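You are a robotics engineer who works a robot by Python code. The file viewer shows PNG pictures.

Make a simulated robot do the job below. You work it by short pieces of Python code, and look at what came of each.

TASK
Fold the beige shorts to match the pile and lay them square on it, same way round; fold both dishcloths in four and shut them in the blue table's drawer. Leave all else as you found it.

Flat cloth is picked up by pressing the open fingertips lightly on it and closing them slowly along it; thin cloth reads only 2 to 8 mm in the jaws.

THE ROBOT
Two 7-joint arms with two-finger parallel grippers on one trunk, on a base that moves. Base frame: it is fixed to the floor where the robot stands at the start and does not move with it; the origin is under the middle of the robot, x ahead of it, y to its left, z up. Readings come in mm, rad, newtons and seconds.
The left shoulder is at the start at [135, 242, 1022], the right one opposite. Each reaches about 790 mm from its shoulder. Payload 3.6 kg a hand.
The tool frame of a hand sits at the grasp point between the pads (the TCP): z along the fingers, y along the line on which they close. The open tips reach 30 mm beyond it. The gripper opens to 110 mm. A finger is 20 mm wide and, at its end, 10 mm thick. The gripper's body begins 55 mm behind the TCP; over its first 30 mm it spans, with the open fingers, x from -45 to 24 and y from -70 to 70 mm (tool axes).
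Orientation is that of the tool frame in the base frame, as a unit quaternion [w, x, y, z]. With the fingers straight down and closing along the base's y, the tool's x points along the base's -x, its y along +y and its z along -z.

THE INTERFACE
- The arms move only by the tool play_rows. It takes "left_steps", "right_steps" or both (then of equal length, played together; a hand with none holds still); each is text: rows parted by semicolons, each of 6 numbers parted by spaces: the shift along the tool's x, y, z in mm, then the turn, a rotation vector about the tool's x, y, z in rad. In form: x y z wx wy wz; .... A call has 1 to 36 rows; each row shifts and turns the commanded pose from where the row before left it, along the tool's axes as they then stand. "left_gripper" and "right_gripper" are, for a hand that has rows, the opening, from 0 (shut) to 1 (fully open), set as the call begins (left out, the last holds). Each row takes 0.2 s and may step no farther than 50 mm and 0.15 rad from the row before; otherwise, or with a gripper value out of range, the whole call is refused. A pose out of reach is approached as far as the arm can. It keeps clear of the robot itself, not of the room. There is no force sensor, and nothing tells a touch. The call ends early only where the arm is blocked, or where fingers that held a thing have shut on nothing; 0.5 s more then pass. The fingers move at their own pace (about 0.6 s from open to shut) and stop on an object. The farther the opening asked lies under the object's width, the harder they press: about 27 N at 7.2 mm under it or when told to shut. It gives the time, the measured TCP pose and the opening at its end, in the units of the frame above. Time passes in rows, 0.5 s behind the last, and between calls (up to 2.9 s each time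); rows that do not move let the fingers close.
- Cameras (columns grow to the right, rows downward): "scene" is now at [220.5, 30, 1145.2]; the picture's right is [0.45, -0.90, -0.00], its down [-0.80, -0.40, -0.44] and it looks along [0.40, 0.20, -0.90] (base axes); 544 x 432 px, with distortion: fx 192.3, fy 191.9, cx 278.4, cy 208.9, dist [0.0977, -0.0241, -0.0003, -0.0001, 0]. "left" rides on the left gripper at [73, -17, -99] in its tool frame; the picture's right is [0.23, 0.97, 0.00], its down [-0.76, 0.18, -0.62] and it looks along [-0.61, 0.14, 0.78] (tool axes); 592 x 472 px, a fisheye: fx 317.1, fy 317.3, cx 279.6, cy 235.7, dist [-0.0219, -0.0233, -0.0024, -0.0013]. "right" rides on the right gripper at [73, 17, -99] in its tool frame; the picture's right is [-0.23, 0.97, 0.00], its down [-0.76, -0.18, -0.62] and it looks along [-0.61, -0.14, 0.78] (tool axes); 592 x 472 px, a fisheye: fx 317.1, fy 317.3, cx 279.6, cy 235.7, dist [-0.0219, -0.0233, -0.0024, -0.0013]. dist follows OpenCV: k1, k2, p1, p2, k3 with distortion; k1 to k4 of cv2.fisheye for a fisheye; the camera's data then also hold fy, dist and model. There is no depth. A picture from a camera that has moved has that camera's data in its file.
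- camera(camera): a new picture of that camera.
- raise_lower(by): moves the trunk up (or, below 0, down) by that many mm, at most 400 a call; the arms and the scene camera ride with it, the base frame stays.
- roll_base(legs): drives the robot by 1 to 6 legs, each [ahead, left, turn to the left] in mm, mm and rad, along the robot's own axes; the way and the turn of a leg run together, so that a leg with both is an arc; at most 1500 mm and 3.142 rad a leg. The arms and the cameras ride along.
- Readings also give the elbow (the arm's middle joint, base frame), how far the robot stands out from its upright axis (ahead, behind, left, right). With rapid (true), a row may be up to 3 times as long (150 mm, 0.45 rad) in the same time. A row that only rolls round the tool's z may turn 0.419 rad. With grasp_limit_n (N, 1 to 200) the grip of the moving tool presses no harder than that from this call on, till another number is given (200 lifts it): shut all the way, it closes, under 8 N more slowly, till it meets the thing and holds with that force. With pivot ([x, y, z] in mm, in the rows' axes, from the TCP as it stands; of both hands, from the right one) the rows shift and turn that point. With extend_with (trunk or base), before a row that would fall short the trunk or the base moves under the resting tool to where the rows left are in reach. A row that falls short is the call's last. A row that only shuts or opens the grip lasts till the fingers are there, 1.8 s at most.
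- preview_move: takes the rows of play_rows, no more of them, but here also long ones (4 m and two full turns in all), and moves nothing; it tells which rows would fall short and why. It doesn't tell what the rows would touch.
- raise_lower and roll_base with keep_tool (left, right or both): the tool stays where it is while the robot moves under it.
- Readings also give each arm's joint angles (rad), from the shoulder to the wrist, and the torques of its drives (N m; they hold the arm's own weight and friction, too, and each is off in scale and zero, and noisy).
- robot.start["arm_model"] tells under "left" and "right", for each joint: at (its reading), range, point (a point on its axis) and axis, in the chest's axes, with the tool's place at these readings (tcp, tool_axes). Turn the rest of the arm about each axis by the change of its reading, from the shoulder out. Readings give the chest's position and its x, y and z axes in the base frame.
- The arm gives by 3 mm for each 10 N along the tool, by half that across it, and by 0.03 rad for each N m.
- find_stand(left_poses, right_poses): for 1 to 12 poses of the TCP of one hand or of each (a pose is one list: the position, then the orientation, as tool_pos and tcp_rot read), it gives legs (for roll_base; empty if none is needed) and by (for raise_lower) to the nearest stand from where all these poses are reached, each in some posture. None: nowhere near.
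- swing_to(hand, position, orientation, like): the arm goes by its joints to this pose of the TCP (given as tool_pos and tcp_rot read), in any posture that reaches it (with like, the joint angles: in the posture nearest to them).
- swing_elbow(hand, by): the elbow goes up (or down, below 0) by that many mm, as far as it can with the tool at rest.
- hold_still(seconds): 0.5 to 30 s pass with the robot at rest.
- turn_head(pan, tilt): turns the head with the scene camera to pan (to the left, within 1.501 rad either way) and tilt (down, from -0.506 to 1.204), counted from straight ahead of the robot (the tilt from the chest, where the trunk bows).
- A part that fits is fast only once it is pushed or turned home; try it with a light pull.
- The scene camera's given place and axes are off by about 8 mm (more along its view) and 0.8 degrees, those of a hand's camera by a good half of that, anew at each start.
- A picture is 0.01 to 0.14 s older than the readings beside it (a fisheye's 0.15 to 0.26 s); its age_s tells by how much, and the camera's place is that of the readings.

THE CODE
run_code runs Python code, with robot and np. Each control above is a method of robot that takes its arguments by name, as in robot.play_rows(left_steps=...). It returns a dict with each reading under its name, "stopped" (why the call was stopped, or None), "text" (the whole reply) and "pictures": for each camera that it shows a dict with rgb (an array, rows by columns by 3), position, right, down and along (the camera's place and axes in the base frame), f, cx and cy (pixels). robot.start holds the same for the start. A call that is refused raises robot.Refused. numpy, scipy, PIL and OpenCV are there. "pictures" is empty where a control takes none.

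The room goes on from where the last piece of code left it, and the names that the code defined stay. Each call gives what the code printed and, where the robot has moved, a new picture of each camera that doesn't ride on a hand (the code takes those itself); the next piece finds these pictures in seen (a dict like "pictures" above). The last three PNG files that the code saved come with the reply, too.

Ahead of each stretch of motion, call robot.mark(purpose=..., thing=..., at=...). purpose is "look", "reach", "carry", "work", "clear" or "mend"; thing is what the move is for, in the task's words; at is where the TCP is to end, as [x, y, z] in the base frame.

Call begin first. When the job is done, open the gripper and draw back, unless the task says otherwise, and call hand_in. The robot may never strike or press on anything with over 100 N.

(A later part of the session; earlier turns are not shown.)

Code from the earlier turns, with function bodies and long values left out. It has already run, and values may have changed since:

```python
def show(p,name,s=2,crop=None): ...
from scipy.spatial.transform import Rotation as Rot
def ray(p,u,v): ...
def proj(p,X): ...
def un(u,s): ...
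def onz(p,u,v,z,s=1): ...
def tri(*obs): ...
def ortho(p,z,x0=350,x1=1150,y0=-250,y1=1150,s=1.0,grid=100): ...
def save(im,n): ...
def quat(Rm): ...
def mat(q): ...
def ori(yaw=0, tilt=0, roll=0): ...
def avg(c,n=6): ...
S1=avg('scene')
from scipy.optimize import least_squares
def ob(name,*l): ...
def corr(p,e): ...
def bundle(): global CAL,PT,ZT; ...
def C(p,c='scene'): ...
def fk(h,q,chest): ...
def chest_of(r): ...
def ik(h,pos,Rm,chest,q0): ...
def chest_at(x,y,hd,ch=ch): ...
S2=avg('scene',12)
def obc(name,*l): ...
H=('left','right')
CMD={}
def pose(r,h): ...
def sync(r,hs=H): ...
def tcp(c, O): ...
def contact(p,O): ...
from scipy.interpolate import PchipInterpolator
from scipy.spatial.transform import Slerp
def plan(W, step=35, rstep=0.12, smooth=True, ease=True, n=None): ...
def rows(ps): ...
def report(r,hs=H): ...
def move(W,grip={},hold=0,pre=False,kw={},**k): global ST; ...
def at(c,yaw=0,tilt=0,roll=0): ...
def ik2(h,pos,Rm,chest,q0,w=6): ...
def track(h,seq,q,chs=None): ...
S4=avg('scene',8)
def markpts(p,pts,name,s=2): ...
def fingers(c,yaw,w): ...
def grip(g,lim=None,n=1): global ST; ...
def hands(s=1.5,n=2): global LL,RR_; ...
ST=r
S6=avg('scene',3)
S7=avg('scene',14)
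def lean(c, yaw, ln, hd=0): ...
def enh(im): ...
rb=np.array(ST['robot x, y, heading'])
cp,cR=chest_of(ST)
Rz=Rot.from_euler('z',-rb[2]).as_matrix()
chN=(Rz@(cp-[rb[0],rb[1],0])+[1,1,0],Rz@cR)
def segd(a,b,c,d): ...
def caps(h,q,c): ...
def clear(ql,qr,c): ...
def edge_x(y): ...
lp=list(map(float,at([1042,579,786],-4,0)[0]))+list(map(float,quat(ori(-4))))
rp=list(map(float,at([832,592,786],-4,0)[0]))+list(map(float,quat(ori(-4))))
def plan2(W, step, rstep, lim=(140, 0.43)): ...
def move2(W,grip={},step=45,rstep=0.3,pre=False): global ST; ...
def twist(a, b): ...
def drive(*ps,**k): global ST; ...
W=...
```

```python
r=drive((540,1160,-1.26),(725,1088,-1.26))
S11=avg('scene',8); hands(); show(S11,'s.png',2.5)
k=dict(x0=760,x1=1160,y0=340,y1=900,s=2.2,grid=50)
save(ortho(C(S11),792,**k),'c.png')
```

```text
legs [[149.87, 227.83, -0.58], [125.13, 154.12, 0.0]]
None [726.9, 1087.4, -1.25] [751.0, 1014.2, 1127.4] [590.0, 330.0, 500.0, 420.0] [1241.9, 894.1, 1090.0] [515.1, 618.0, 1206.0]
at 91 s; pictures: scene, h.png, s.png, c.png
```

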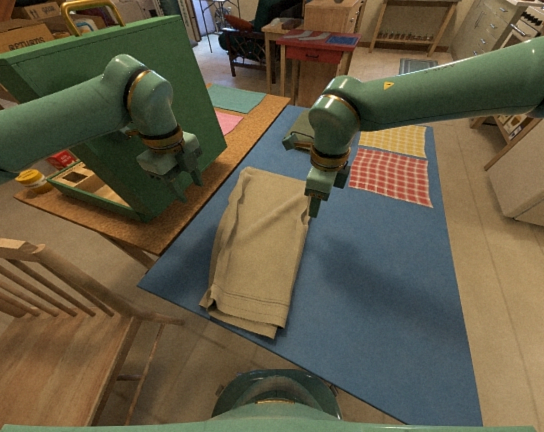

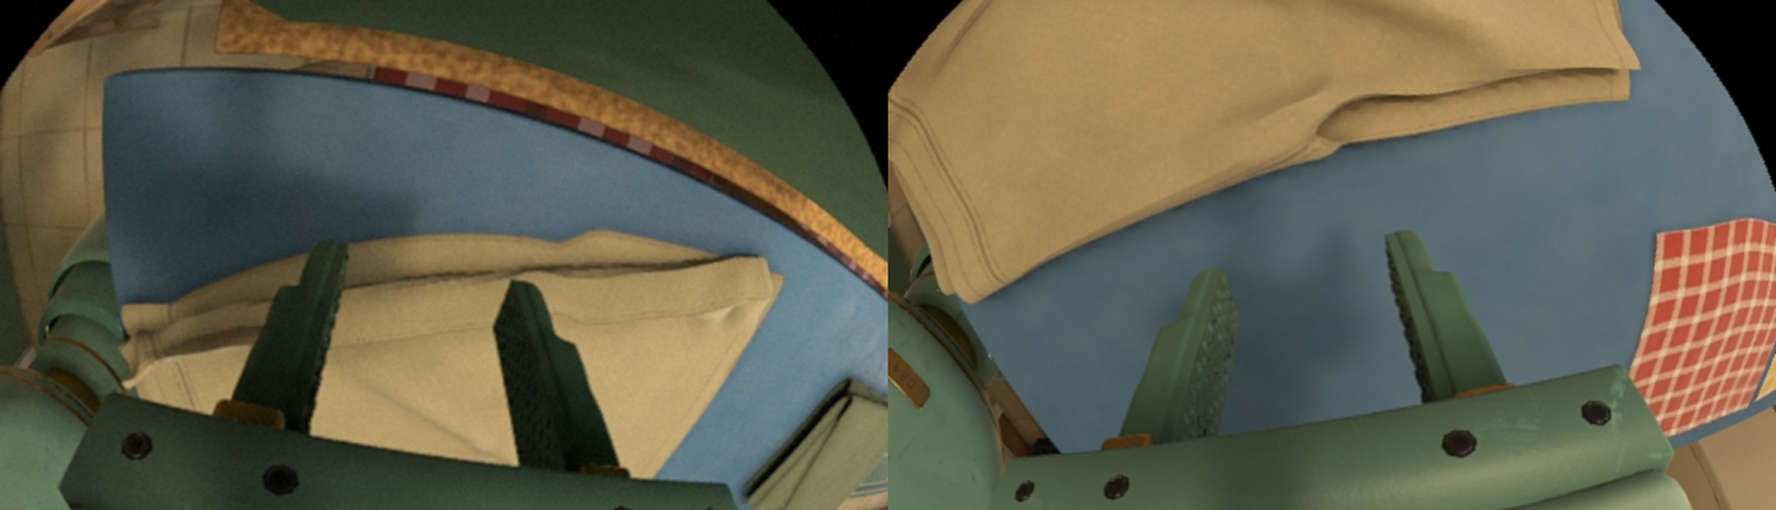

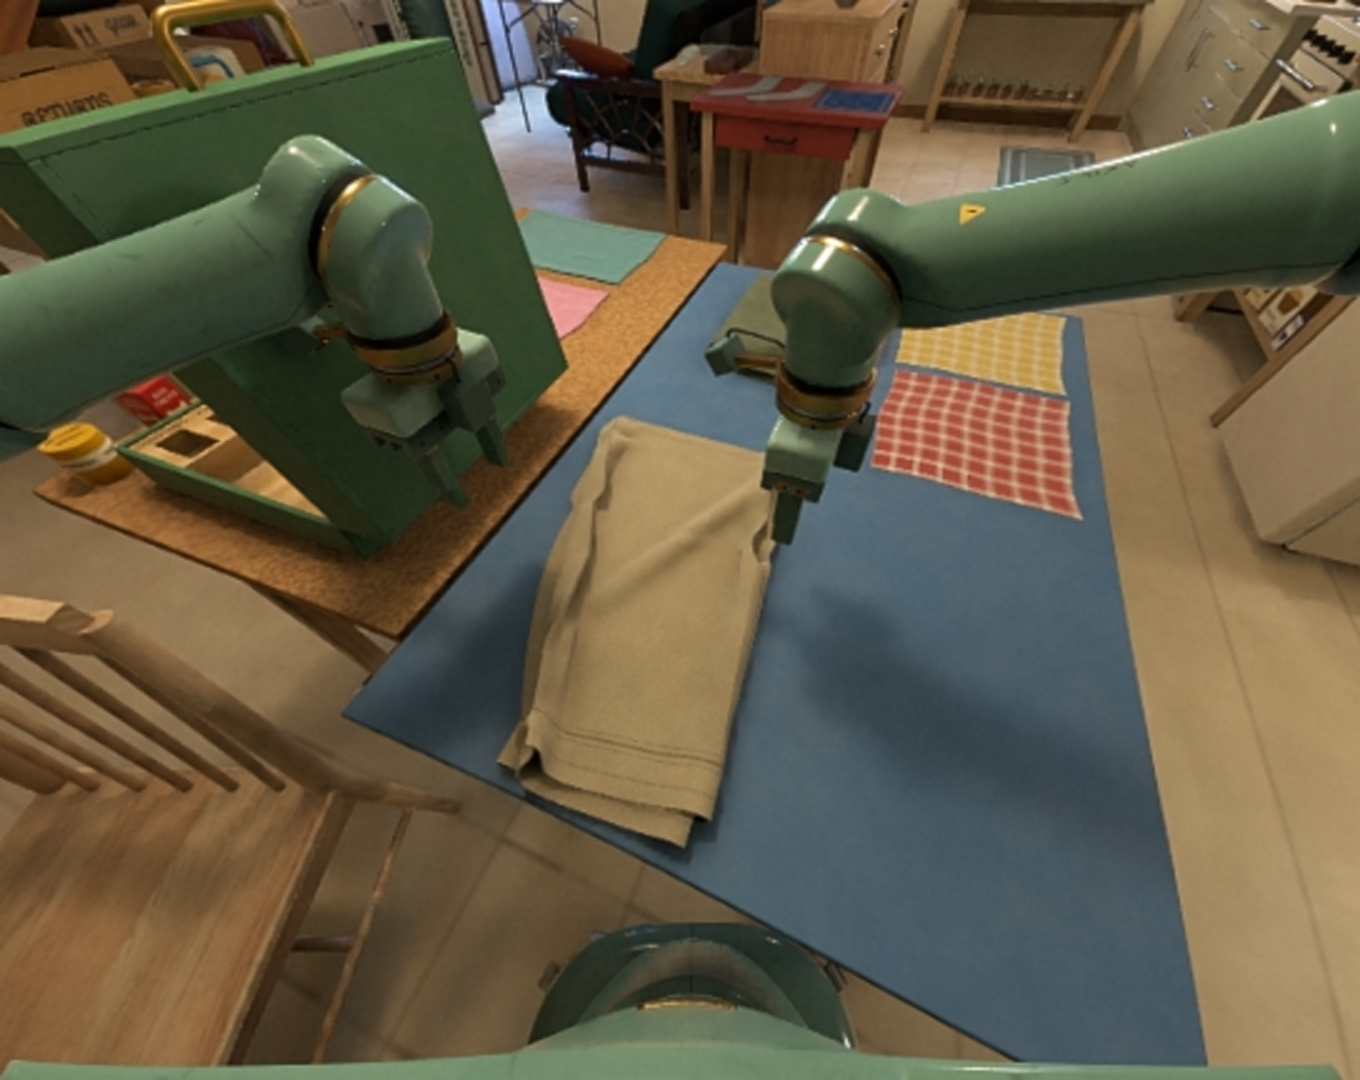

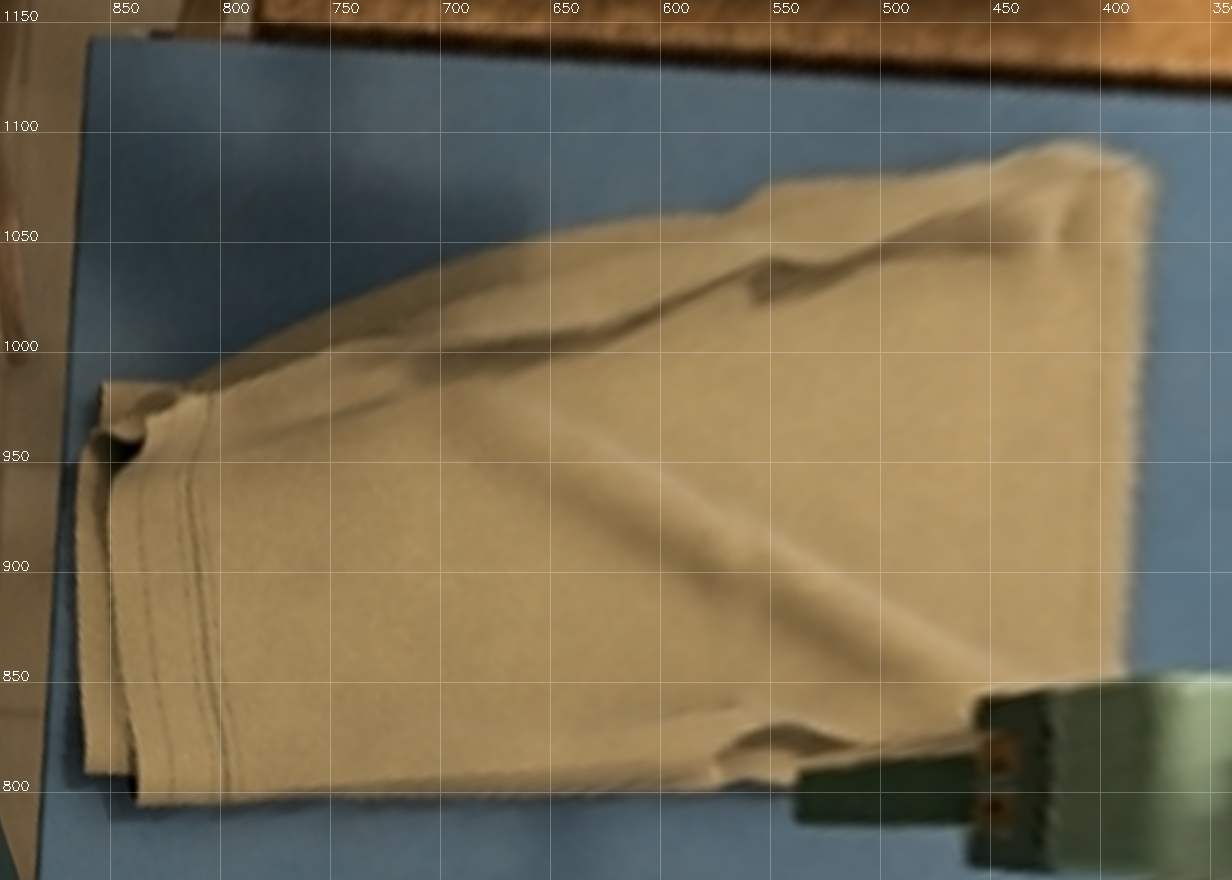

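```python
print('box bottom',tri((C(S11),380,538,2.5),(C(S6),617,358,2.5)),'top',tri((C(S11),17,148,2.5),(C(S6),565,93,2.5)))
print('box right bottom',tri((C(S11),567,366,2.5),(C(S4),833,283,2.5)))
LL=avg('left',5); RR_=avg('right',5)
k3=dict(x0=770,x1=1120,y0=450,y1=750,s=3,grid=25)
save(np.hstack([ortho(C(LL,'left'),788,**k3),ortho(C(RR_,'right'),792,**k3)]),'a.png')
c=chest_of(ST); q=ST['left_joint angles']
for p in ([1060,700,900],[1000,620,860],[985,580,800],[1042,579,786]):
    q,e=ik2('left',*at(p,176,0),c,q); print(q.round(2),e,fk('left',q,c)[2][3].round())
print(CMD)
```

```text
box bottom (array([1200. ,  710.1,  833.1]), [10.8, 10.8]) top (array([1181.2,  724.9, 1164.4]), [16.7, 16.7])
box right bottom (array([1194.6,  320.1,  816.9]), [0.1, 0.1])
[ 1.88  0.8  -1.71  1.97 -2.09  1.79  1.79] 0.02810624590708046 [1255.  913. 1144.]
[ 1.83  0.47 -1.79  1.63 -2.03  1.65  1.83] 0.020183461203019174 [1188.  833. 1134.]
[ 1.71  0.32 -1.81  1.36 -2.03  1.55  1.78] 0.020903079468138956 [1149.  806. 1097.]
[ 1.68  0.41 -1.81  1.32 -2.03  1.52  1.65] 0.02009062298199784 [1173.  823. 1089.]
{'left': (array([1096.1,  648. ,  940.2]), array([[ 0.997, -0.074,  0.006],
       [-0.074, -0.997,  0.006],
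       [ 0.006, -0.006, -1.   ]])), 'right': (array([790.5, 586.3, 933.7]), array([[ 0.998, -0.07 , -0.004],
       [-0.07 , -0.998,  0.004],
       [-0.004, -0.004, -1.   ]]))}
at 91 s; pictures: a.png
```

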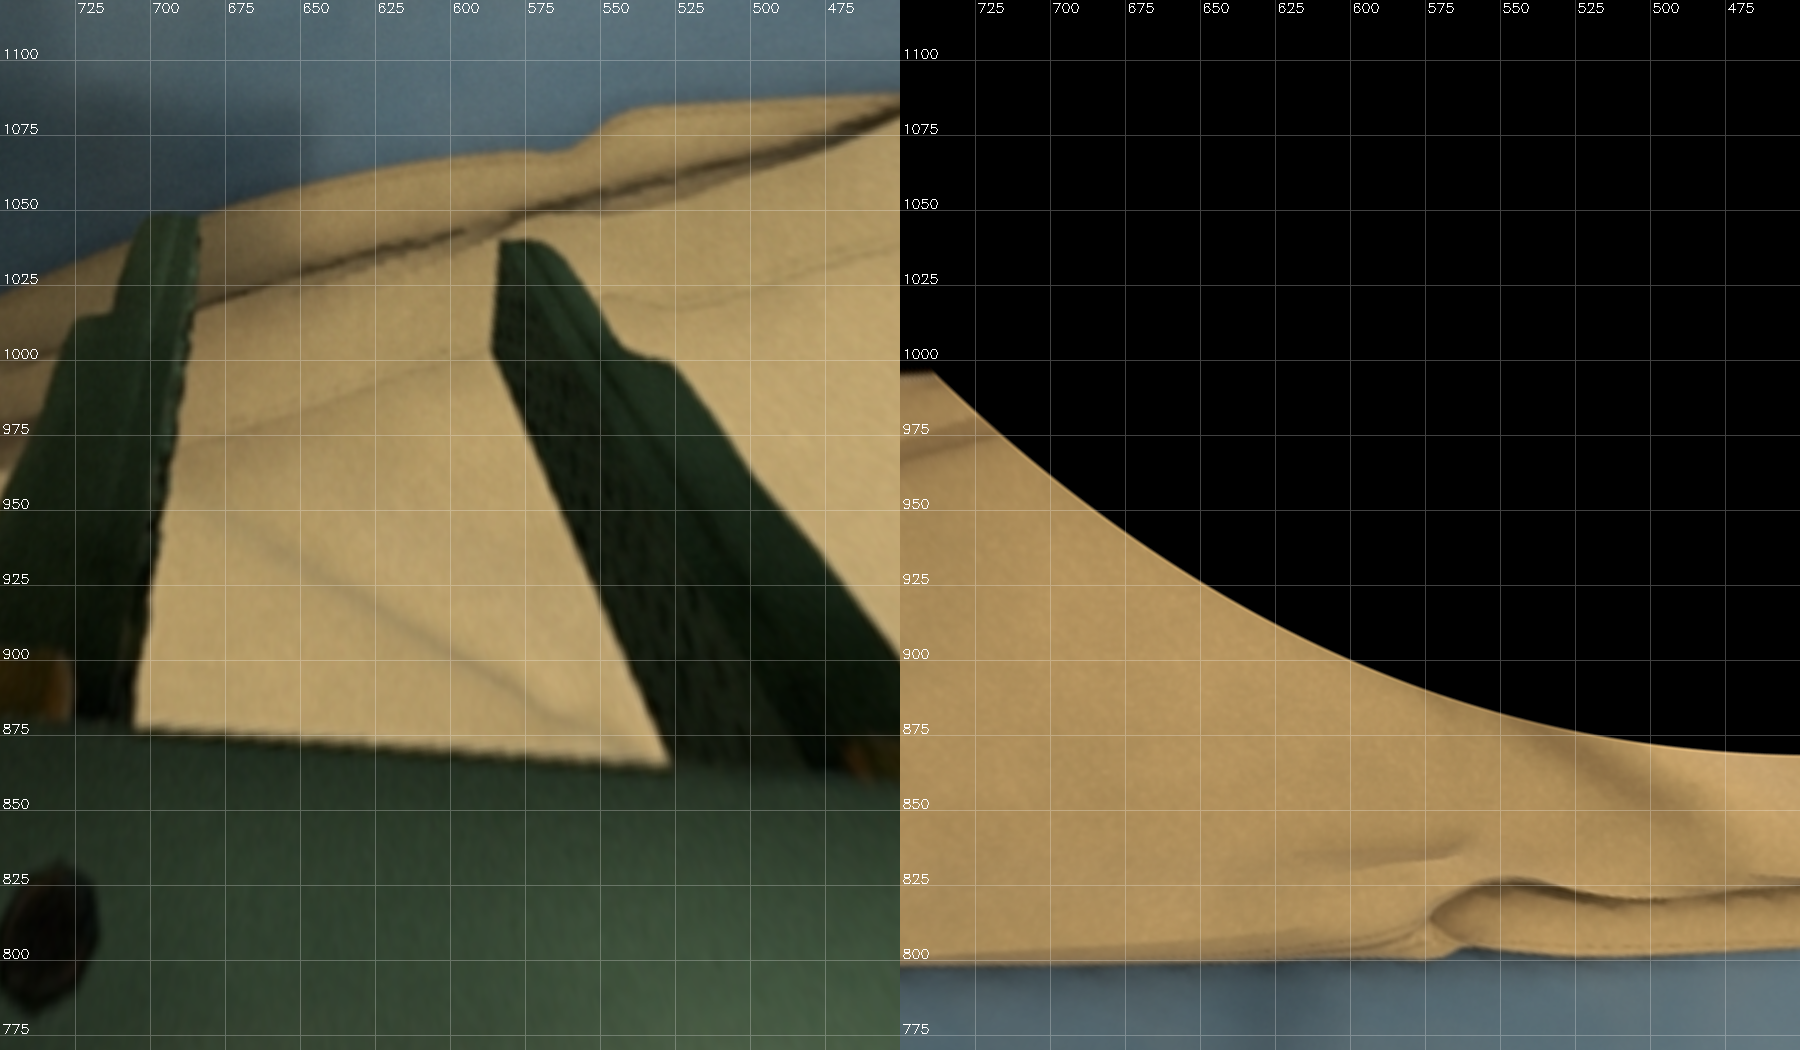

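```python
show(S1,'a.png',6,(300,40,420,165)); show(S7,'b.png',6,(215,5,375,165)); show(S11,'c.png',4,(0,0,250,240))
```

```text
at 91 s; pictures: a.png, b.png, c.png
```

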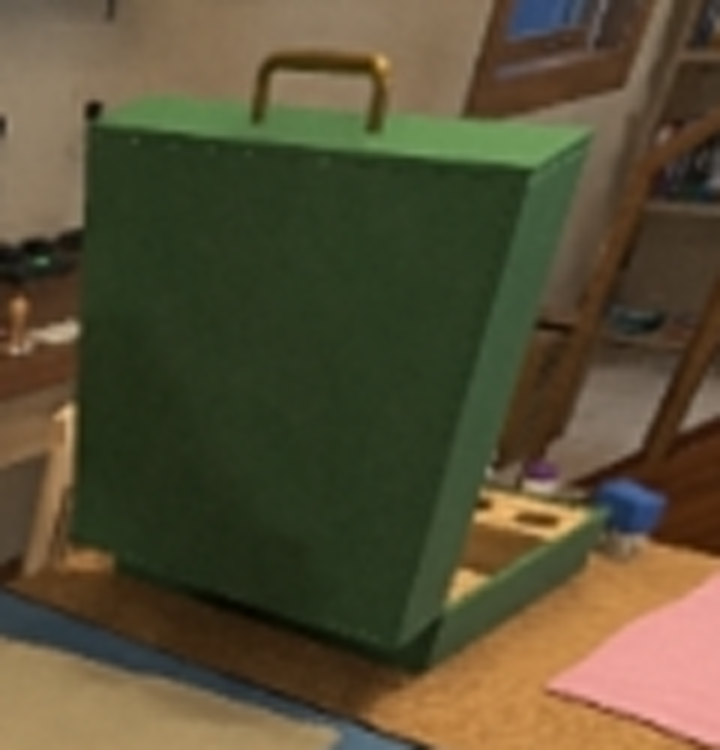

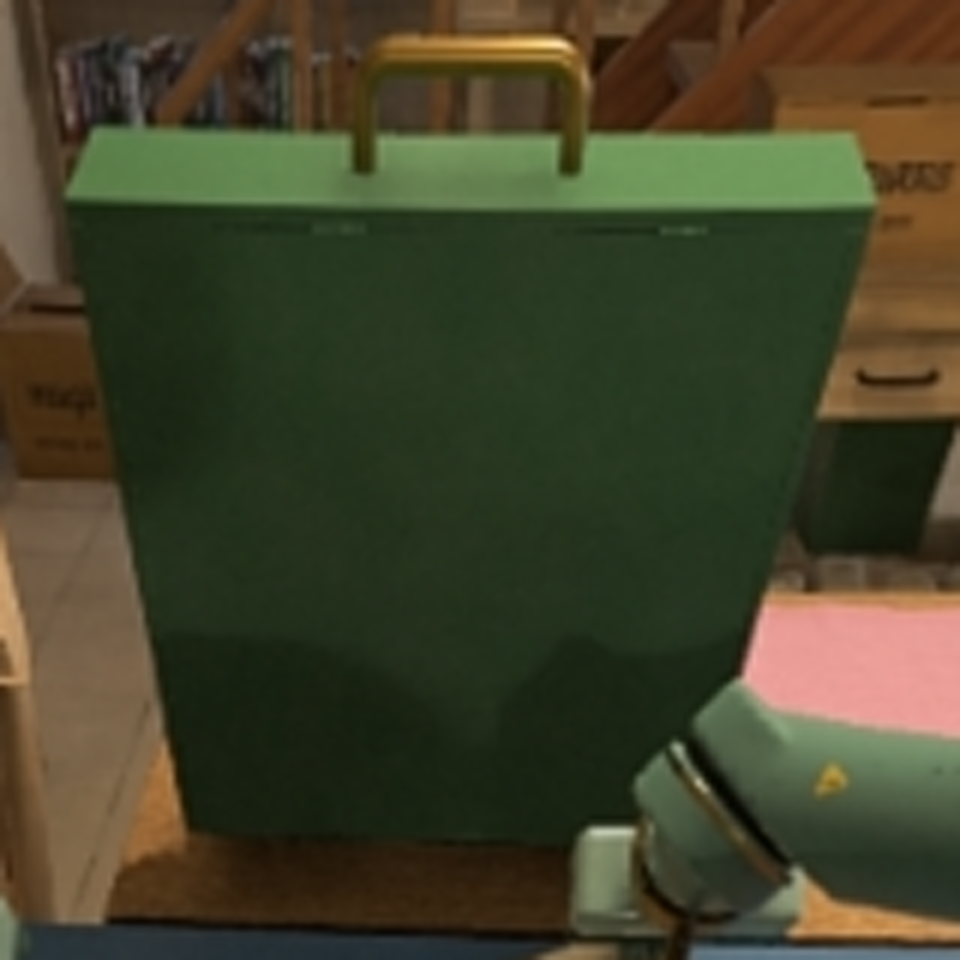

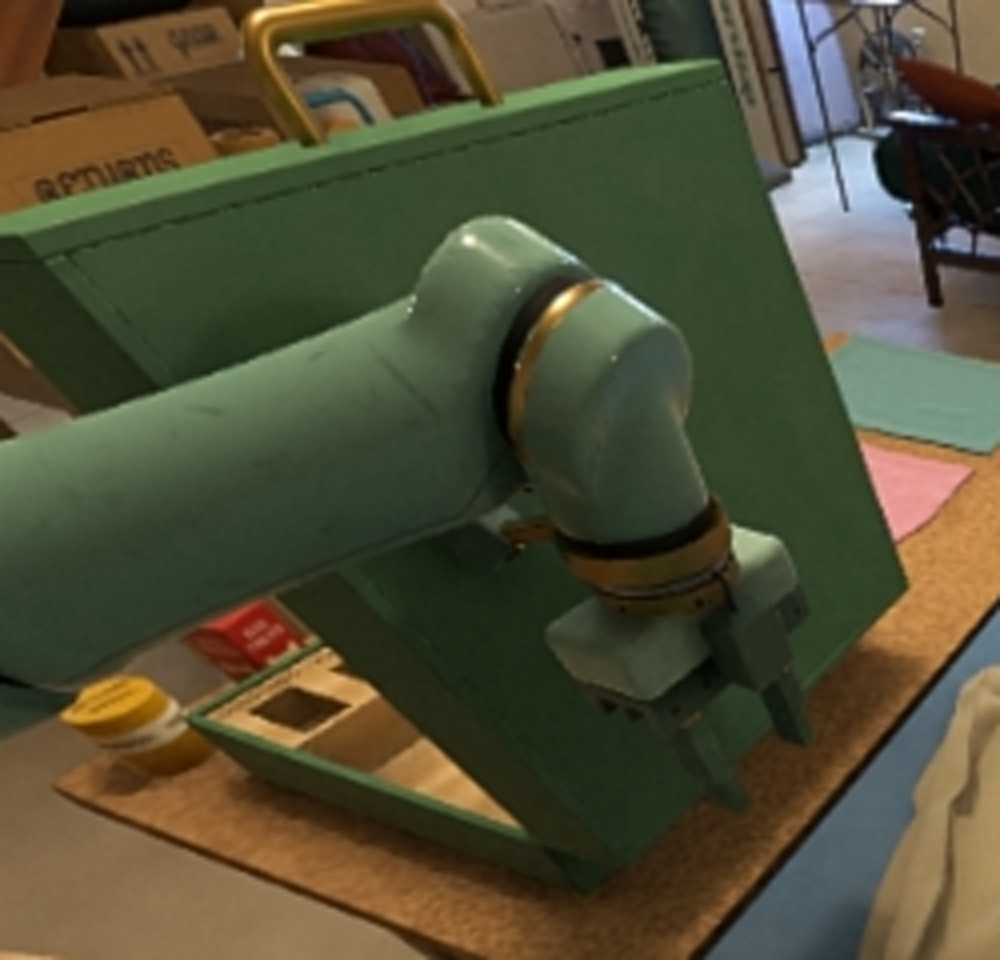

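```python
def o1(u,v): return (C(S1),u+1800,v+240,6)
def o7(u,v): return (C(S7),u+1290,v+30,6)
def o11(u,v): return (C(S11),u,v,4)
print('top left old',tri(o1(90,127),o7(66,203)),'new',tri(o1(90,127),o11(42,258)),tri(o7(66,203),o11(42,258)))
print('top right old',tri(o1(531,172),o7(878,208)),'new',tri(o1(531,172),o11(722,63)),tri(o7(878,208),o11(722,63)))
print('bot left',tri(o1(72,545),o7(188,830)),tri(o1(72,545),o11(620,868)))
print('bot right',tri(o1(399,649),o11(908,588)))
print(ST['time_s'],ST['left_joint torques'])
```

```text
top left old (array([1132.3,  718.2, 1152.7]), [0.3, 0.3]) new (array([1161.1,  734.9, 1164.5]), [15.8, 15.8]) (array([1180.9,  725.9, 1160.3]), [15.6, 15.6])
top right old (array([1106.7,  375.6, 1152.9]), [1.0, 1.0]) new (array([1172.5,  396.2, 1161.3]), [18.1, 18.1]) (array([1214.5,  341.1, 1152.6]), [17.8, 17.8])
bot left (array([1175.4,  714.9,  834.4]), [2.0, 2.0]) (array([1183.8,  713.9,  838.7]), [10.2, 10.2])
bot right (array([1157.9,  369.4,  843.8]), [8.2, 8.2])
90.6 [15.29, 1.33, 7.9, 0.4, -0.02, -0.03, -0.04]
at 91 s; pictures: none, as the robot has not moved
```

```python
c11=C(S11); print(c11['position'])
for n,uv,zs in [('top left',(42,258),(1150,1158,1165)),('top right',(722,63),(1150,1158,1165)),('lid bot left',(620,868),(825,834,843)),('lid bot right',(908,588),(825,834,843)),('base corner',(585,890),(770,781)),('base far top',(186,715),(820,834))]:
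    print(n,[onz(c11,*uv,z,4).round() for z in zs])
print('old base right corner',[onz(C(S1),420+1800,673+240,z,6).round() for z in (770,781)],'old base left',[onz(C(S1),116+1800,572+240,z,6).round() for z in (770,781)])
print('old lid bot right',onz(C(S1),399+1800,649+240,834,6).round(), 'old hinge right',[onz(C(S1),440+1800,615+240,z,6).round() for z in (830,840)])
print('cork corner',tri((C(S11),400,638,2.5),(C(S6),584,388,2.5)),tri((C(S2),1172,318,2.5),(C(S6),1250,406,2.5)))
show(S4,'a.png',7,(225,90,345,135)); show(S11,'b.png',7,(100,130,250,250))
```

```text
[ 783.656  904.568 1263.562]
top left [array([1300.,  672., 1150.]), array([1264.,  689., 1158.]), array([1232.,  703., 1165.])]
top right [array([1311.,  219., 1150.]), array([1274.,  267., 1158.]), array([1241.,  310., 1165.])]
lid bot left [array([1210.,  700.,  825.]), array([1201.,  704.,  834.]), array([1193.,  709.,  843.])]
lid bot right [array([1185.,  334.,  825.]), array([1177.,  345.,  834.]), array([1169.,  357.,  843.])]
base corner [array([1273.,  699.,  770.]), array([1262.,  704.,  781.])]
base far top [array([1620.,  674.,  820.]), array([1593.,  681.,  834.])]
old base right corner [array([1269.,  383.,  770.]), array([1245.,  376.,  781.])] old base left [array([1285.,  728.,  770.]), array([1261.,  713.,  781.])]
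old lid bot right [1161.  374.  834.] old hinge right [array([1254.,  380.,  830.]), array([1230.,  373.,  840.])]
cork corner (array([1155.9,  775.7,  786.8]), [6.7, 6.7]) (array([1092.4, -258. ,  782.8]), [0.2, 0.2])
at 91 s; pictures: a.png, b.png
```

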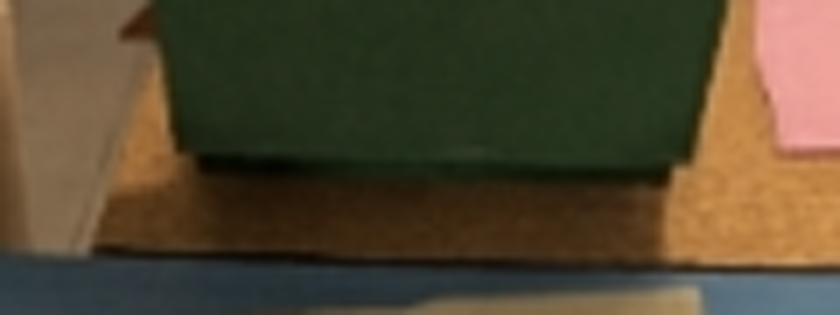

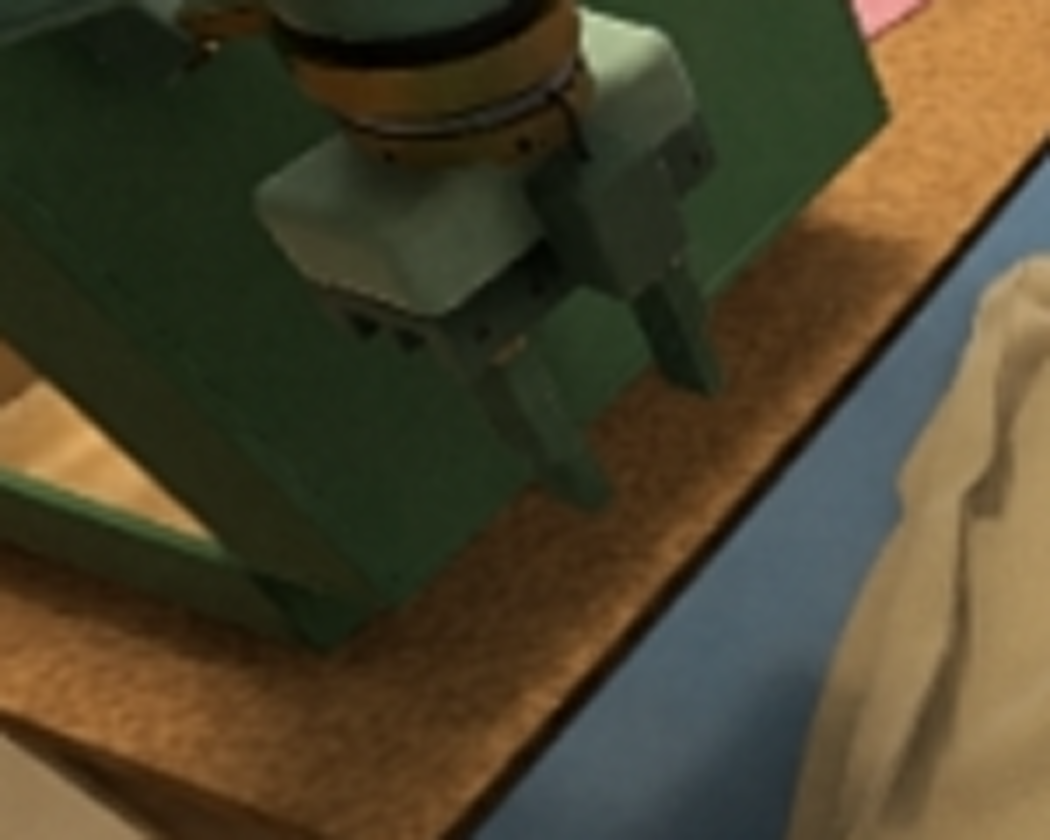

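```python
robot.mark(purpose='mend',thing='green case lid',at=[1006,646,940])
r=drive((637,1085,-1.25))
S12=avg('scene',6)
old=np.array([[1132.3,718.2,1152.7],[1106.7,375.6,1152.9],[1175.4,714.9,834.4],[1161,374,834],[1261,713,781]])
markpts(C(S12),old,'s.png',2.5)
```

```text
legs [[-26.07, -86.07, 0.0]]
None [639.4, 1082.5, -1.256] [659.3, 1011.8, 1127.4] [590.0, 320.0, 500.0, 420.0] [1149.9, 890.0, 1089.9] [423.0, 616.1, 1206.1]
at 92 s; pictures: scene, s.png
```

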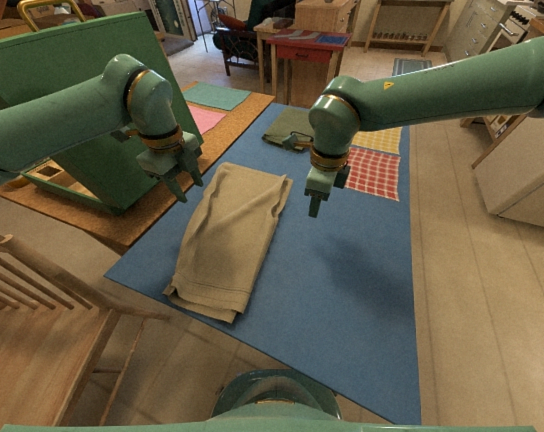

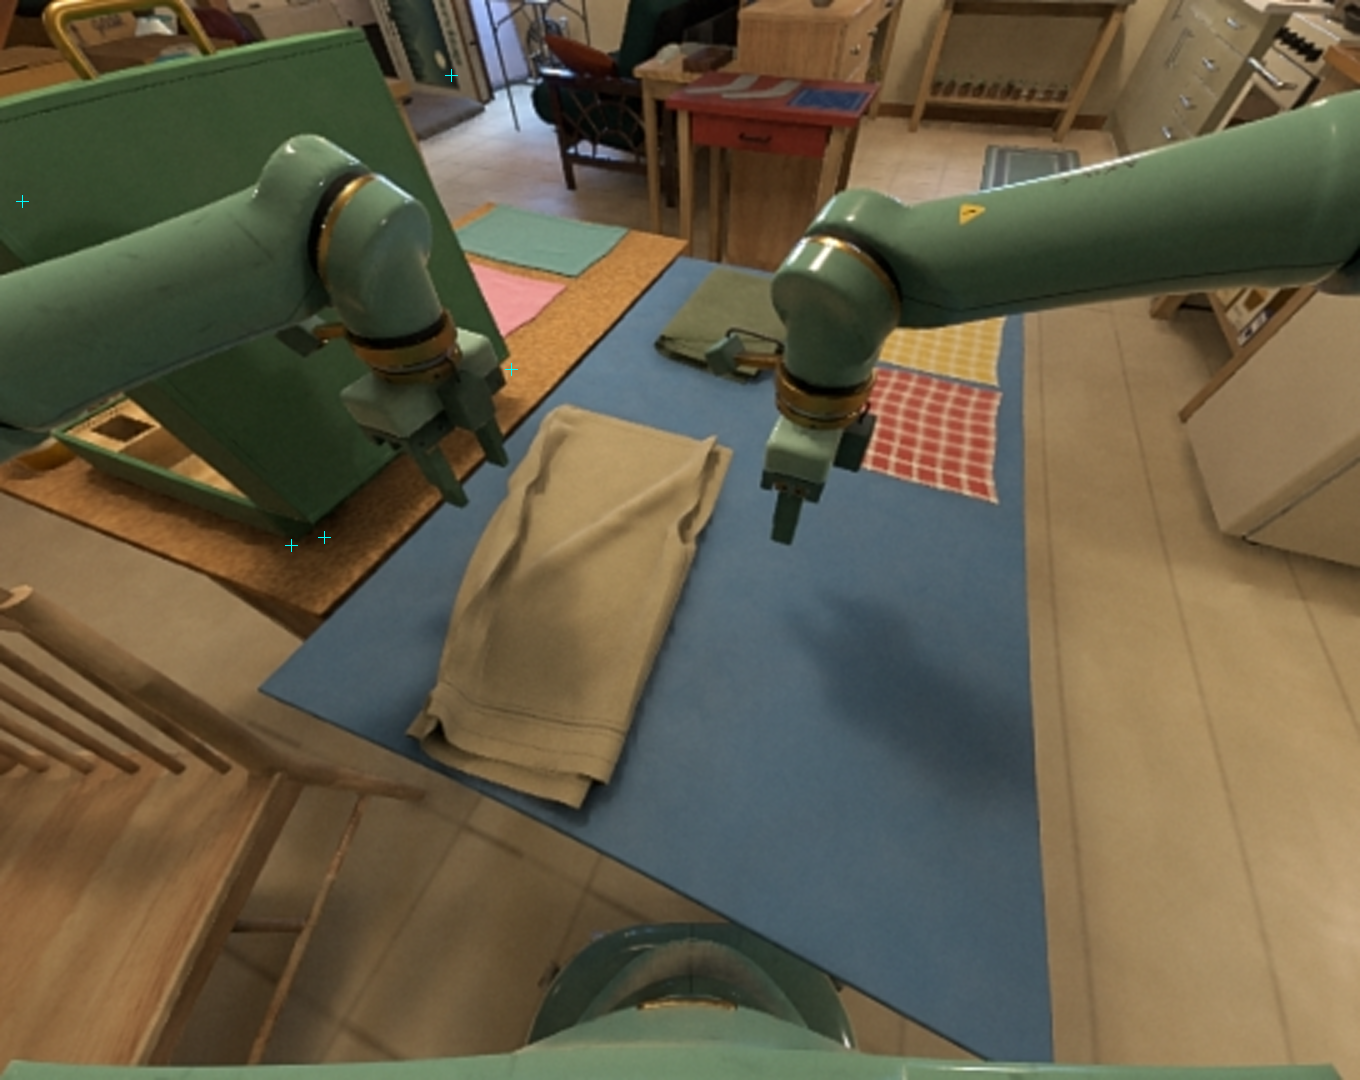

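```python
c12=C(S12)
rimL=tri(o1(146,97),o7(93,130)); rimR=tri(o1(594,127),o7(853,133)); print('old rim',rimL,rimR)
fL=tri(o1(258,122),o7(364,172)); fR=tri(o1(375,131),o7(571,175)); print('old feet',fL,fR)
print('new top right',tri(o11(722,63),(c12,362,29,2.5)),'feet',tri(o11(313,143),(c12,90,78,2.5)),tri(o11(492,103),(c12,208,52,2.5)))
ax=np.array([0.07,0.9975,0])
def lidpts(th,hx,hz):
    Hh=np.array([hx,715,hz]); Rm=Rot.from_rotvec(ax*th).as_matrix()
    return Hh+(np.array([old[0],old[1],old[2],old[3],fL[0],fR[0],rimL[0]])-Hh)@Rm.T
obs=[(c11,0,42,258,4),(c11,1,722,63,4),(c11,2,620,868,4),(c11,3,908,588,4),(c11,4,313,143,4),(c11,5,492,103,4),(c12,1,362,29,2.5),(c12,4,90,78,2.5),(c12,5,208,52,2.5),(c12,2,312,522,2.5),(c12,3,509,357,2.5)]
def f(x):
    X=lidpts(*x[:3])+[x[3],x[4],0]
    return np.concatenate([proj(c,X[i])[0]-[un(u,s),un(v,s)] for c,i,u,v,s in obs]+[[(x[1]-1260)/8,(x[2]-838)/8,x[3]/5,x[4]/8]])
s=least_squares(f,[0.25,1260,838,0,0]); print(s.x,np.degrees(s.x[0]),np.abs(s.fun).max()); print(lidpts(*s.x[:3]))
LID=s.x
```

```text
old rim (array([1197.2,  713.1, 1165.3]), [0.5, 0.5]) (array([1179.4,  371.8, 1165.7]), [0.2, 0.2])
old feet (array([1154.8,  589.7, 1160.2]), [0.3, 0.3]) (array([1149.6,  499.2, 1160.1]), [0.8, 0.8])
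new top right (array([1199.2,  364.1, 1174.6]), [0.5, 0.5]) feet (array([1253. ,  577.6, 1171.1]), [0.1, 0.1]) (array([1240.1,  491.6, 1172.9]), [0.5, 0.5])
[   0.266 1249.696  834.746    2.655   -3.364] 15.218114279429406 4.836746121759006
[[1219.656  712.07  1172.349]
 [1194.163  369.462 1172.95 ]
 [1177.901  714.724  853.864]
 [1163.064  373.855  850.984]
 [1243.021  583.509 1171.334]
 [1237.754  493.014 1170.936]
 [1285.579  706.898 1167.42 ]]
at 92 s; pictures: none, as the robot has not moved
```

```python
W={'left':[lean([1060,730,985],176,25,-94),lean([1190,785,1085],176,58,-94),lean([1315,765,1132],176,78,-94),lean([1320,680,1135],176,78,-94)]}
move(W,pre=True,step=40,rstep=0.13)
pl=plan(W,step=40,rstep=0.13); q=ST['left_joint angles']; c=chest_of(ST)
for p,O in pl['left'][::2]:
    q,e=ik2('left',p,O,c,q); pts=fk('left',q,c)[2]; print((p+30*O[:,2]).round(),'cam',(p+O@[73,-17,-99]).round(),'wrist',pts[5].round(),'elbow',pts[3].round(),q.round(2),round(e,1))
```

```text
16 rows: every row is in reach
[1004.  645.  910.] cam [1077.  655. 1040.] wrist [1003.  644. 1130.] elbow [1151.  891. 1152.] [ 1.91  0.73 -1.73  1.7  -2.05  1.81  1.57] 0.0
[1019.  679.  935.] cam [1094.  708. 1061.] wrist [1020.  710. 1153.] elbow [1182.  950. 1160.] [ 1.98  0.94 -1.73  1.96 -2.06  1.7   1.68] 0.0
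[1051.  722.  975.] cam [1128.  781. 1089.] wrist [1057.  803. 1180.] elbow [1206. 1049. 1147.] [ 1.98  1.27 -1.6   2.23 -2.11  1.61  1.68] 0.1
[1094.  754. 1018.] cam [1173.  838. 1113.] wrist [1103.  881. 1197.] elbow [1198. 1147. 1132.] [ 1.86  1.59 -1.36  2.33 -2.01  1.43  1.56] 0.2
[1150.  780. 1061.] cam [1230.  883. 1133.] wrist [1162.  946. 1205.] elbow [1166. 1225. 1130.] [ 1.81  1.86 -1.28  2.28 -1.72  1.12  1.32] 0.1
[1215.  783. 1096.] cam [1296.  900. 1142.] wrist [1229.  977. 1200.] elbow [1154. 1246. 1124.] [ 1.84  1.94 -1.35  2.08 -1.39  0.91  1.  ] 0.0
[1298.  773. 1125.] cam [1380.  895. 1146.] wrist [1313.  982. 1189.] elbow [1167. 1224. 1124.] [ 1.85  1.86 -1.42  1.74 -1.    0.85  0.56] 0.0
[1318.  738. 1134.] cam [1400.  862. 1144.] wrist [1333.  952. 1180.] elbow [1182. 1194. 1130.] [ 1.76  1.75 -1.38  1.61 -0.8   0.75  0.41] 0.0
[1320.  680. 1135.] cam [1402.  804. 1145.] wrist [1335.  895. 1181.] elbow [1199. 1145. 1129.] [ 1.68  1.59 -1.3   1.51 -0.88  0.7   0.5 ] 0.0
at 92 s; pictures: scene
```

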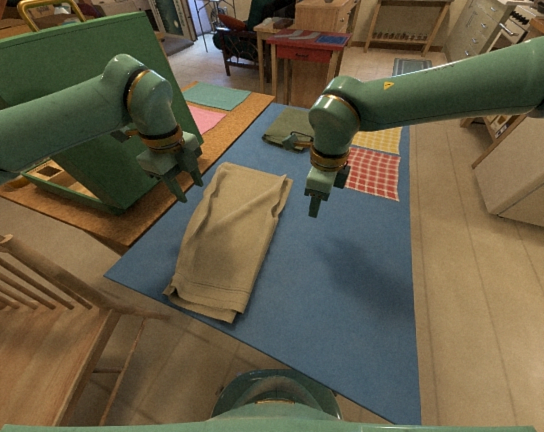

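```python
W={'left':[lean([1060,730,985],176,25,-94),lean([1190,788,1085],176,58,-94),lean([1322,752,1134],176,78,-94)]}
robot.mark(purpose='mend',thing='green case lid',at=list(W['left'][-1][0]))
r=move(W,step=40,rstep=0.13,grip={'left':0})
LL=avg('left',3); X=lidpts(*LID[:3]); markpts(C(LL,'left'),np.vstack([X,[[1282.5,707,1135],[1322,680,1135],[1250,715,835]]]),'l.png',2)
```

```text
left tcp [1325.3  781.8 1140.6] tip [1323.9  752.5 1134.3] err [1.3 0.5 0.4] rot err 0.004 open 0.0 q [ 1.8   1.78 -1.41  1.61 -0.81  0.8   0.39] tau [ 4.7  0.3  8.3  0.5  0.5 -0.4 -0. ]
at 95 s; pictures: scene, l.png
```

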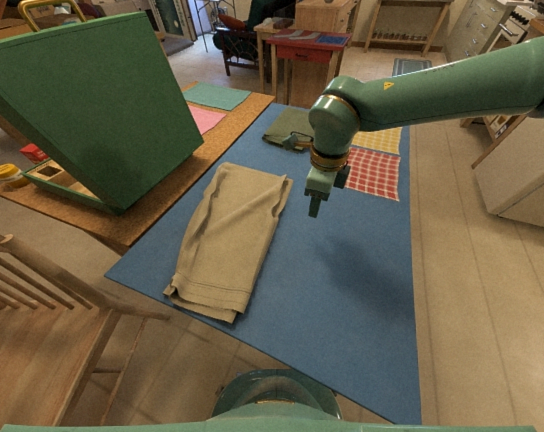

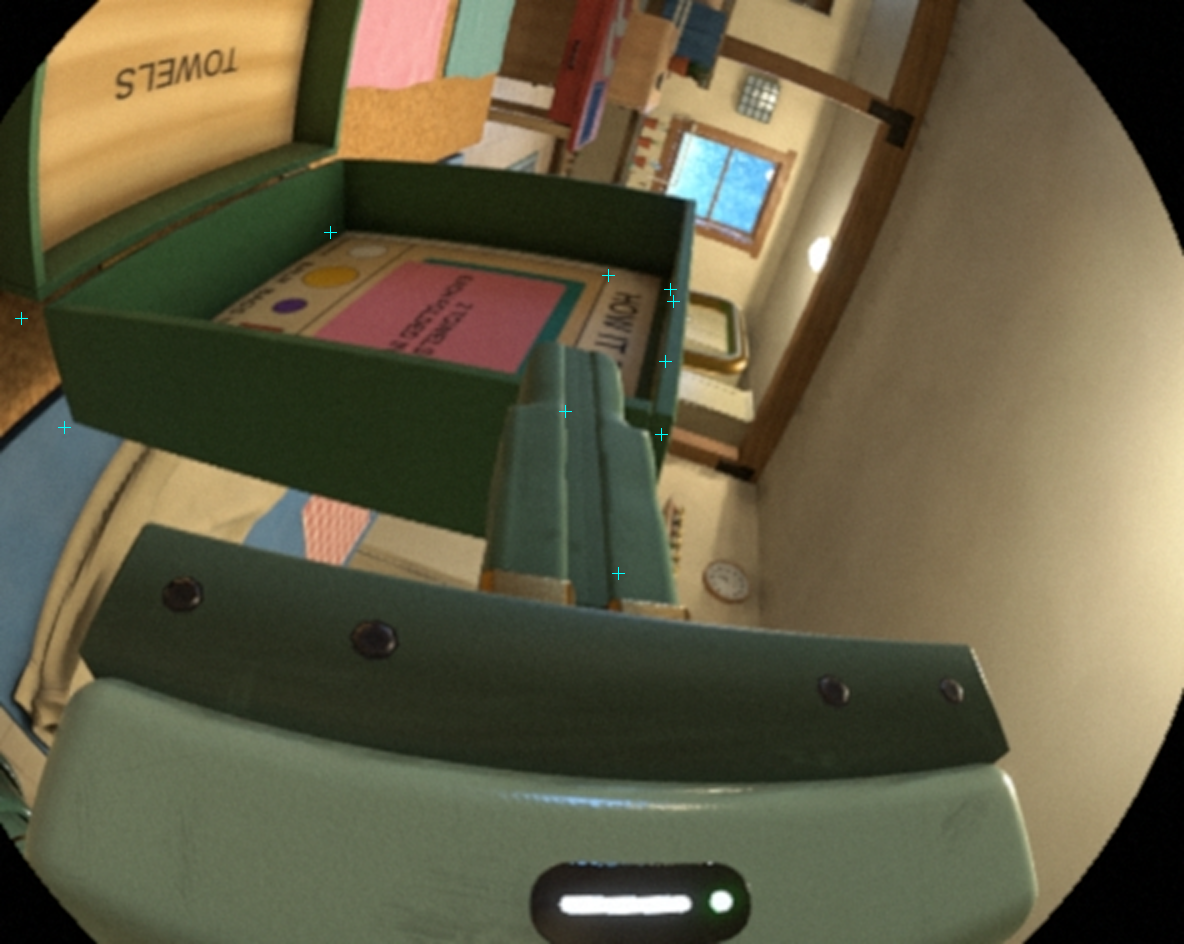

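```python
W={'left':[lean([1320,690,1135],176,78,-94),lean([1300,672,1135],176,78,-94),lean([1222,677,1134],176,78,-94)]}
robot.mark(purpose='mend',thing='green case lid',at=list(W['left'][-1][0]))
r=move(W,step=17)
S12=avg('scene',6); c12=C(S12)
markpts(c12,np.vstack([old+[LID[3],LID[4],0],fL[0]+[LID[3],LID[4],0],fR[0]+[LID[3],LID[4],0]]),'s.png',2.5)
```

```text
left tcp [1224.7  709.4 1141.4] tip [1223.   680.1 1135.1] err [0.7 3.1 1.2] rot err 0.003 open 0.0 q [ 1.73  1.69 -1.33  1.94 -1.28  0.47  1.12] tau [ 6.8  0.9  8.3 -0.   0.2 -0.7 -0.1]
at 99 s; pictures: scene, s.png
```

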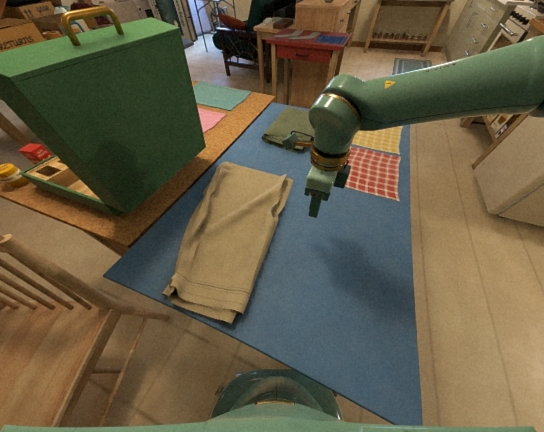

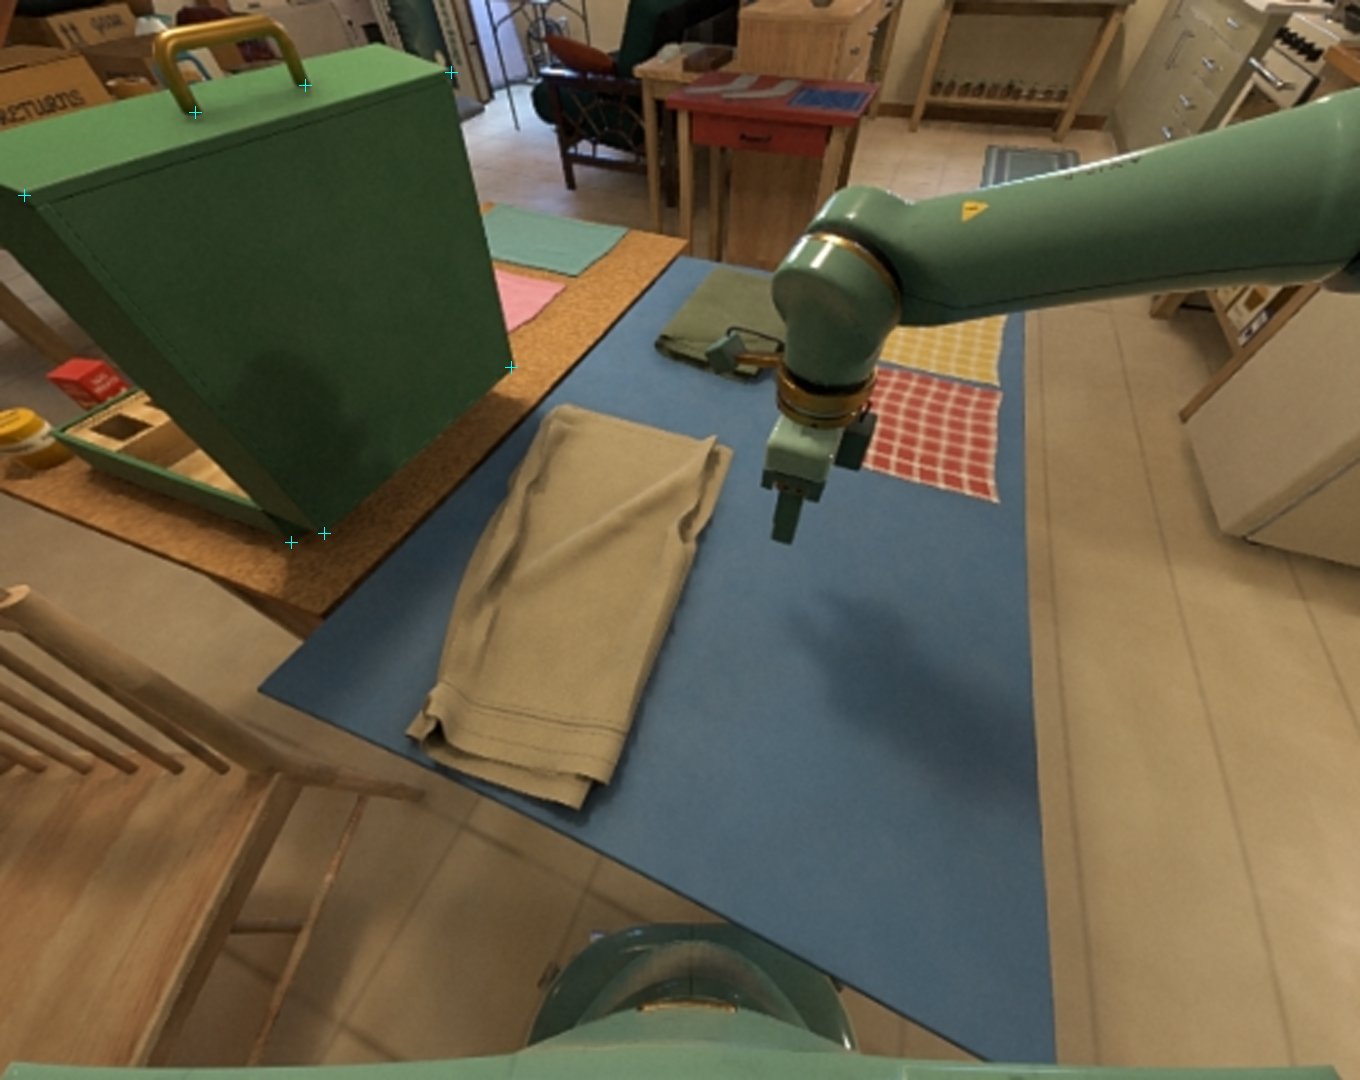

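```python
LP=[]
for s_ in np.linspace(0,1,18):
  for t_ in np.linspace(0,1,18):
    b=old[2]*(1-t_)+old[3]*t_; tp=old[0]*(1-t_)+old[1]*t_; P_=b*(1-s_)+tp*s_
    LP+= [P_,P_+[35,0,6],P_+[68,0,12]]
LP=np.array(LP+[[1150,y,z] for y in range(490,600,20) for z in (1190,1220)])
def lidclear(h,q,c):
    o=[]
    for a,b,rr,n in caps(h,q,c)+[(fk(h,q,c)[2][3],)*2+(58,'elbow')]:
        A=a+(b-a)*np.linspace(0,1,12)[:,None]; o.append((round(np.linalg.norm(A[:,None]-LP[None],axis=2).min()-rr),n))
    return min(o)
def sim(W,every=2,**k):
    pl=plan(W,**k); c=chest_of(ST); q={h:ST[h+'_joint angles'] for h in H}; N=len(pl[list(pl)[0]])
    for i in sorted(set(list(range(0,N,every))+[N-1])):
        e={}
        for h in pl: q[h],e[h]=ik2(h,*pl[h][i],c,q[h])
        print(i,[(pl[h][i][0]+30*pl[h][i][1][:,2]).round().tolist() for h in pl],'lid',lidclear('left',q['left'],c),'arms',clear(q['left'],q['right'],c),{h:round(e[h],1) for h in e},fk('left',q['left'],c)[2][3].round())
W={'left':[lean([1230,770,1134],176,78,-94),lean([1090,775,1075],176,58,-94),lean([985,680,935],176,18,-60),at([985,577,835],176,-12)]}
sim(W,step=40,rstep=0.13); move(W,pre=True,step=40,rstep=0.13)
```

```text
0 [[1222.0, 677.0, 1134.0]] lid (8, 'fing') arms (436, 'fing', 'cam') {'left': np.float64(0.0)} [1192. 1173. 1131.]
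2 [[1229.0, 737.0, 1134.0]] lid (21, 'fing') arms (461, 'fing', 'cam') {'left': np.float64(0.0)} [1167. 1227. 1132.]
4 [[1223.0, 771.0, 1130.0]] lid (47, 'fing') arms (468, 'fing', 'cam') {'left': np.float64(0.0)} [1150. 1253. 1135.]
6 [[1146.0, 773.0, 1102.0]] lid (47, 'fing') arms (397, 'fing', 'cam') {'left': np.float64(0.2)} [1145. 1258. 1148.]
8 [[1079.0, 775.0, 1066.0]] lid (69, 'fing') arms (339, 'fing', 'cam') {'left': np.float64(8.6)} [1162. 1230. 1166.]
10 [[1034.0, 757.0, 1026.0]] lid (89, 'body') arms (288, 'fing', 'cam') {'left': np.float64(17.1)} [1206. 1116. 1121.]
12 [[999.0, 721.0, 983.0]] lid (82, 'cam') arms (215, 'body', 'cam') {'left': np.float64(0.5)} [1202. 1014. 1158.]
14 [[985.0, 682.0, 938.0]] lid (77, 'cam') arms (153, 'body', 'cam') {'left': np.float64(0.1)} [1170.  930. 1182.]
16 [[987.0, 638.0, 892.0]] lid (59, 'fore') arms (129, 'body', 'cam') {'left': np.float64(0.0)} [1140.  878. 1168.]
18 [[992.0, 589.0, 848.0]] lid (48, 'fore') arms (107, 'wrist', 'cam') {'left': np.float64(0.0)} [1100.  832. 1141.]
19 [[995.0, 576.0, 837.0]] lid (50, 'fore') arms (104, 'wrist', 'cam') {'left': np.float64(0.0)} [1087.  821. 1132.]
19 rows: left hand would fall short: row 8, 9, 10 (row 8: joint 4 at its end (1 is at the shoulder); short by 11.0 mm and 0.035 rad; another posture of the arm reaches the last pose; with extend_with the robot looks for a place from which the rows are in reach)
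at 99 s; pictures: scene
```

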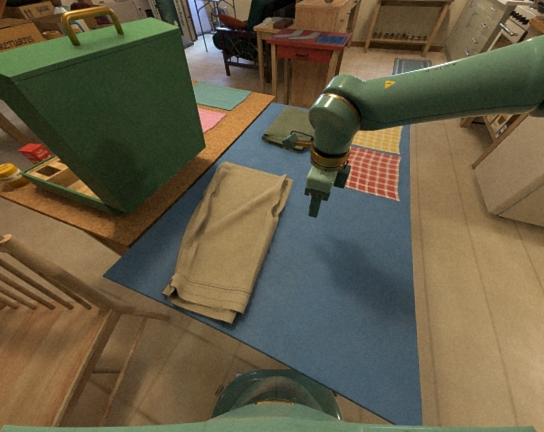

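```python
W={'left':[lean([1230,765,1132],176,74,-94),lean([1110,765,1040],176,42,-94),lean([1000,680,930],176,14,-55),at([985,577,835],176,-12)]}
sim({'left':W['left']+[at([1038,575,788],176,-14)]},step=40,rstep=0.13); move(W,pre=True,step=40,rstep=0.13)
```

```text
0 [[1222.0, 677.0, 1134.0]] lid (8, 'fing') arms (436, 'fing', 'cam') {'left': np.float64(0.0)} [1192. 1173. 1131.]
2 [[1229.0, 739.0, 1133.0]] lid (22, 'fing') arms (462, 'fing', 'cam') {'left': np.float64(0.0)} [1167. 1226. 1135.]
4 [[1221.0, 766.0, 1124.0]] lid (41, 'fing') arms (463, 'fing', 'cam') {'left': np.float64(0.0)} [1158. 1240. 1144.]
6 [[1163.0, 766.0, 1081.0]] lid (40, 'fing') arms (405, 'fing', 'cam') {'left': np.float64(0.1)} [1165. 1227. 1156.]
8 [[1102.0, 764.0, 1033.0]] lid (54, 'fing') arms (347, 'fing', 'cam') {'left': np.float64(0.3)} [1189. 1178. 1150.]
10 [[1045.0, 737.0, 989.0]] lid (65, 'cam') arms (263, 'body', 'cam') {'left': np.float64(0.3)} [1209. 1065. 1136.]
12 [[1004.0, 692.0, 943.0]] lid (55, 'cam') arms (176, 'body', 'cam') {'left': np.float64(0.1)} [1182.  953. 1173.]
14 [[997.0, 635.0, 896.0]] lid (52, 'fore') arms (138, 'body', 'cam') {'left': np.float64(0.0)} [1142.  881. 1167.]
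16 [[995.0, 579.0, 847.0]] lid (48, 'fore') arms (108, 'wrist', 'cam') {'left': np.float64(0.0)} [1093.  826. 1138.]
18 [[1030.0, 574.0, 802.0]] lid (44, 'fore') arms (133, 'wrist', 'cam') {'left': np.float64(0.0)} [1093.  826. 1111.]
19 [[1048.0, 574.0, 790.0]] lid (39, 'cam') arms (150, 'wrist', 'cam') {'left': np.float64(0.0)} [1097.  830. 1104.]
17 rows: every row is in reach
at 99 s; pictures: scene
```

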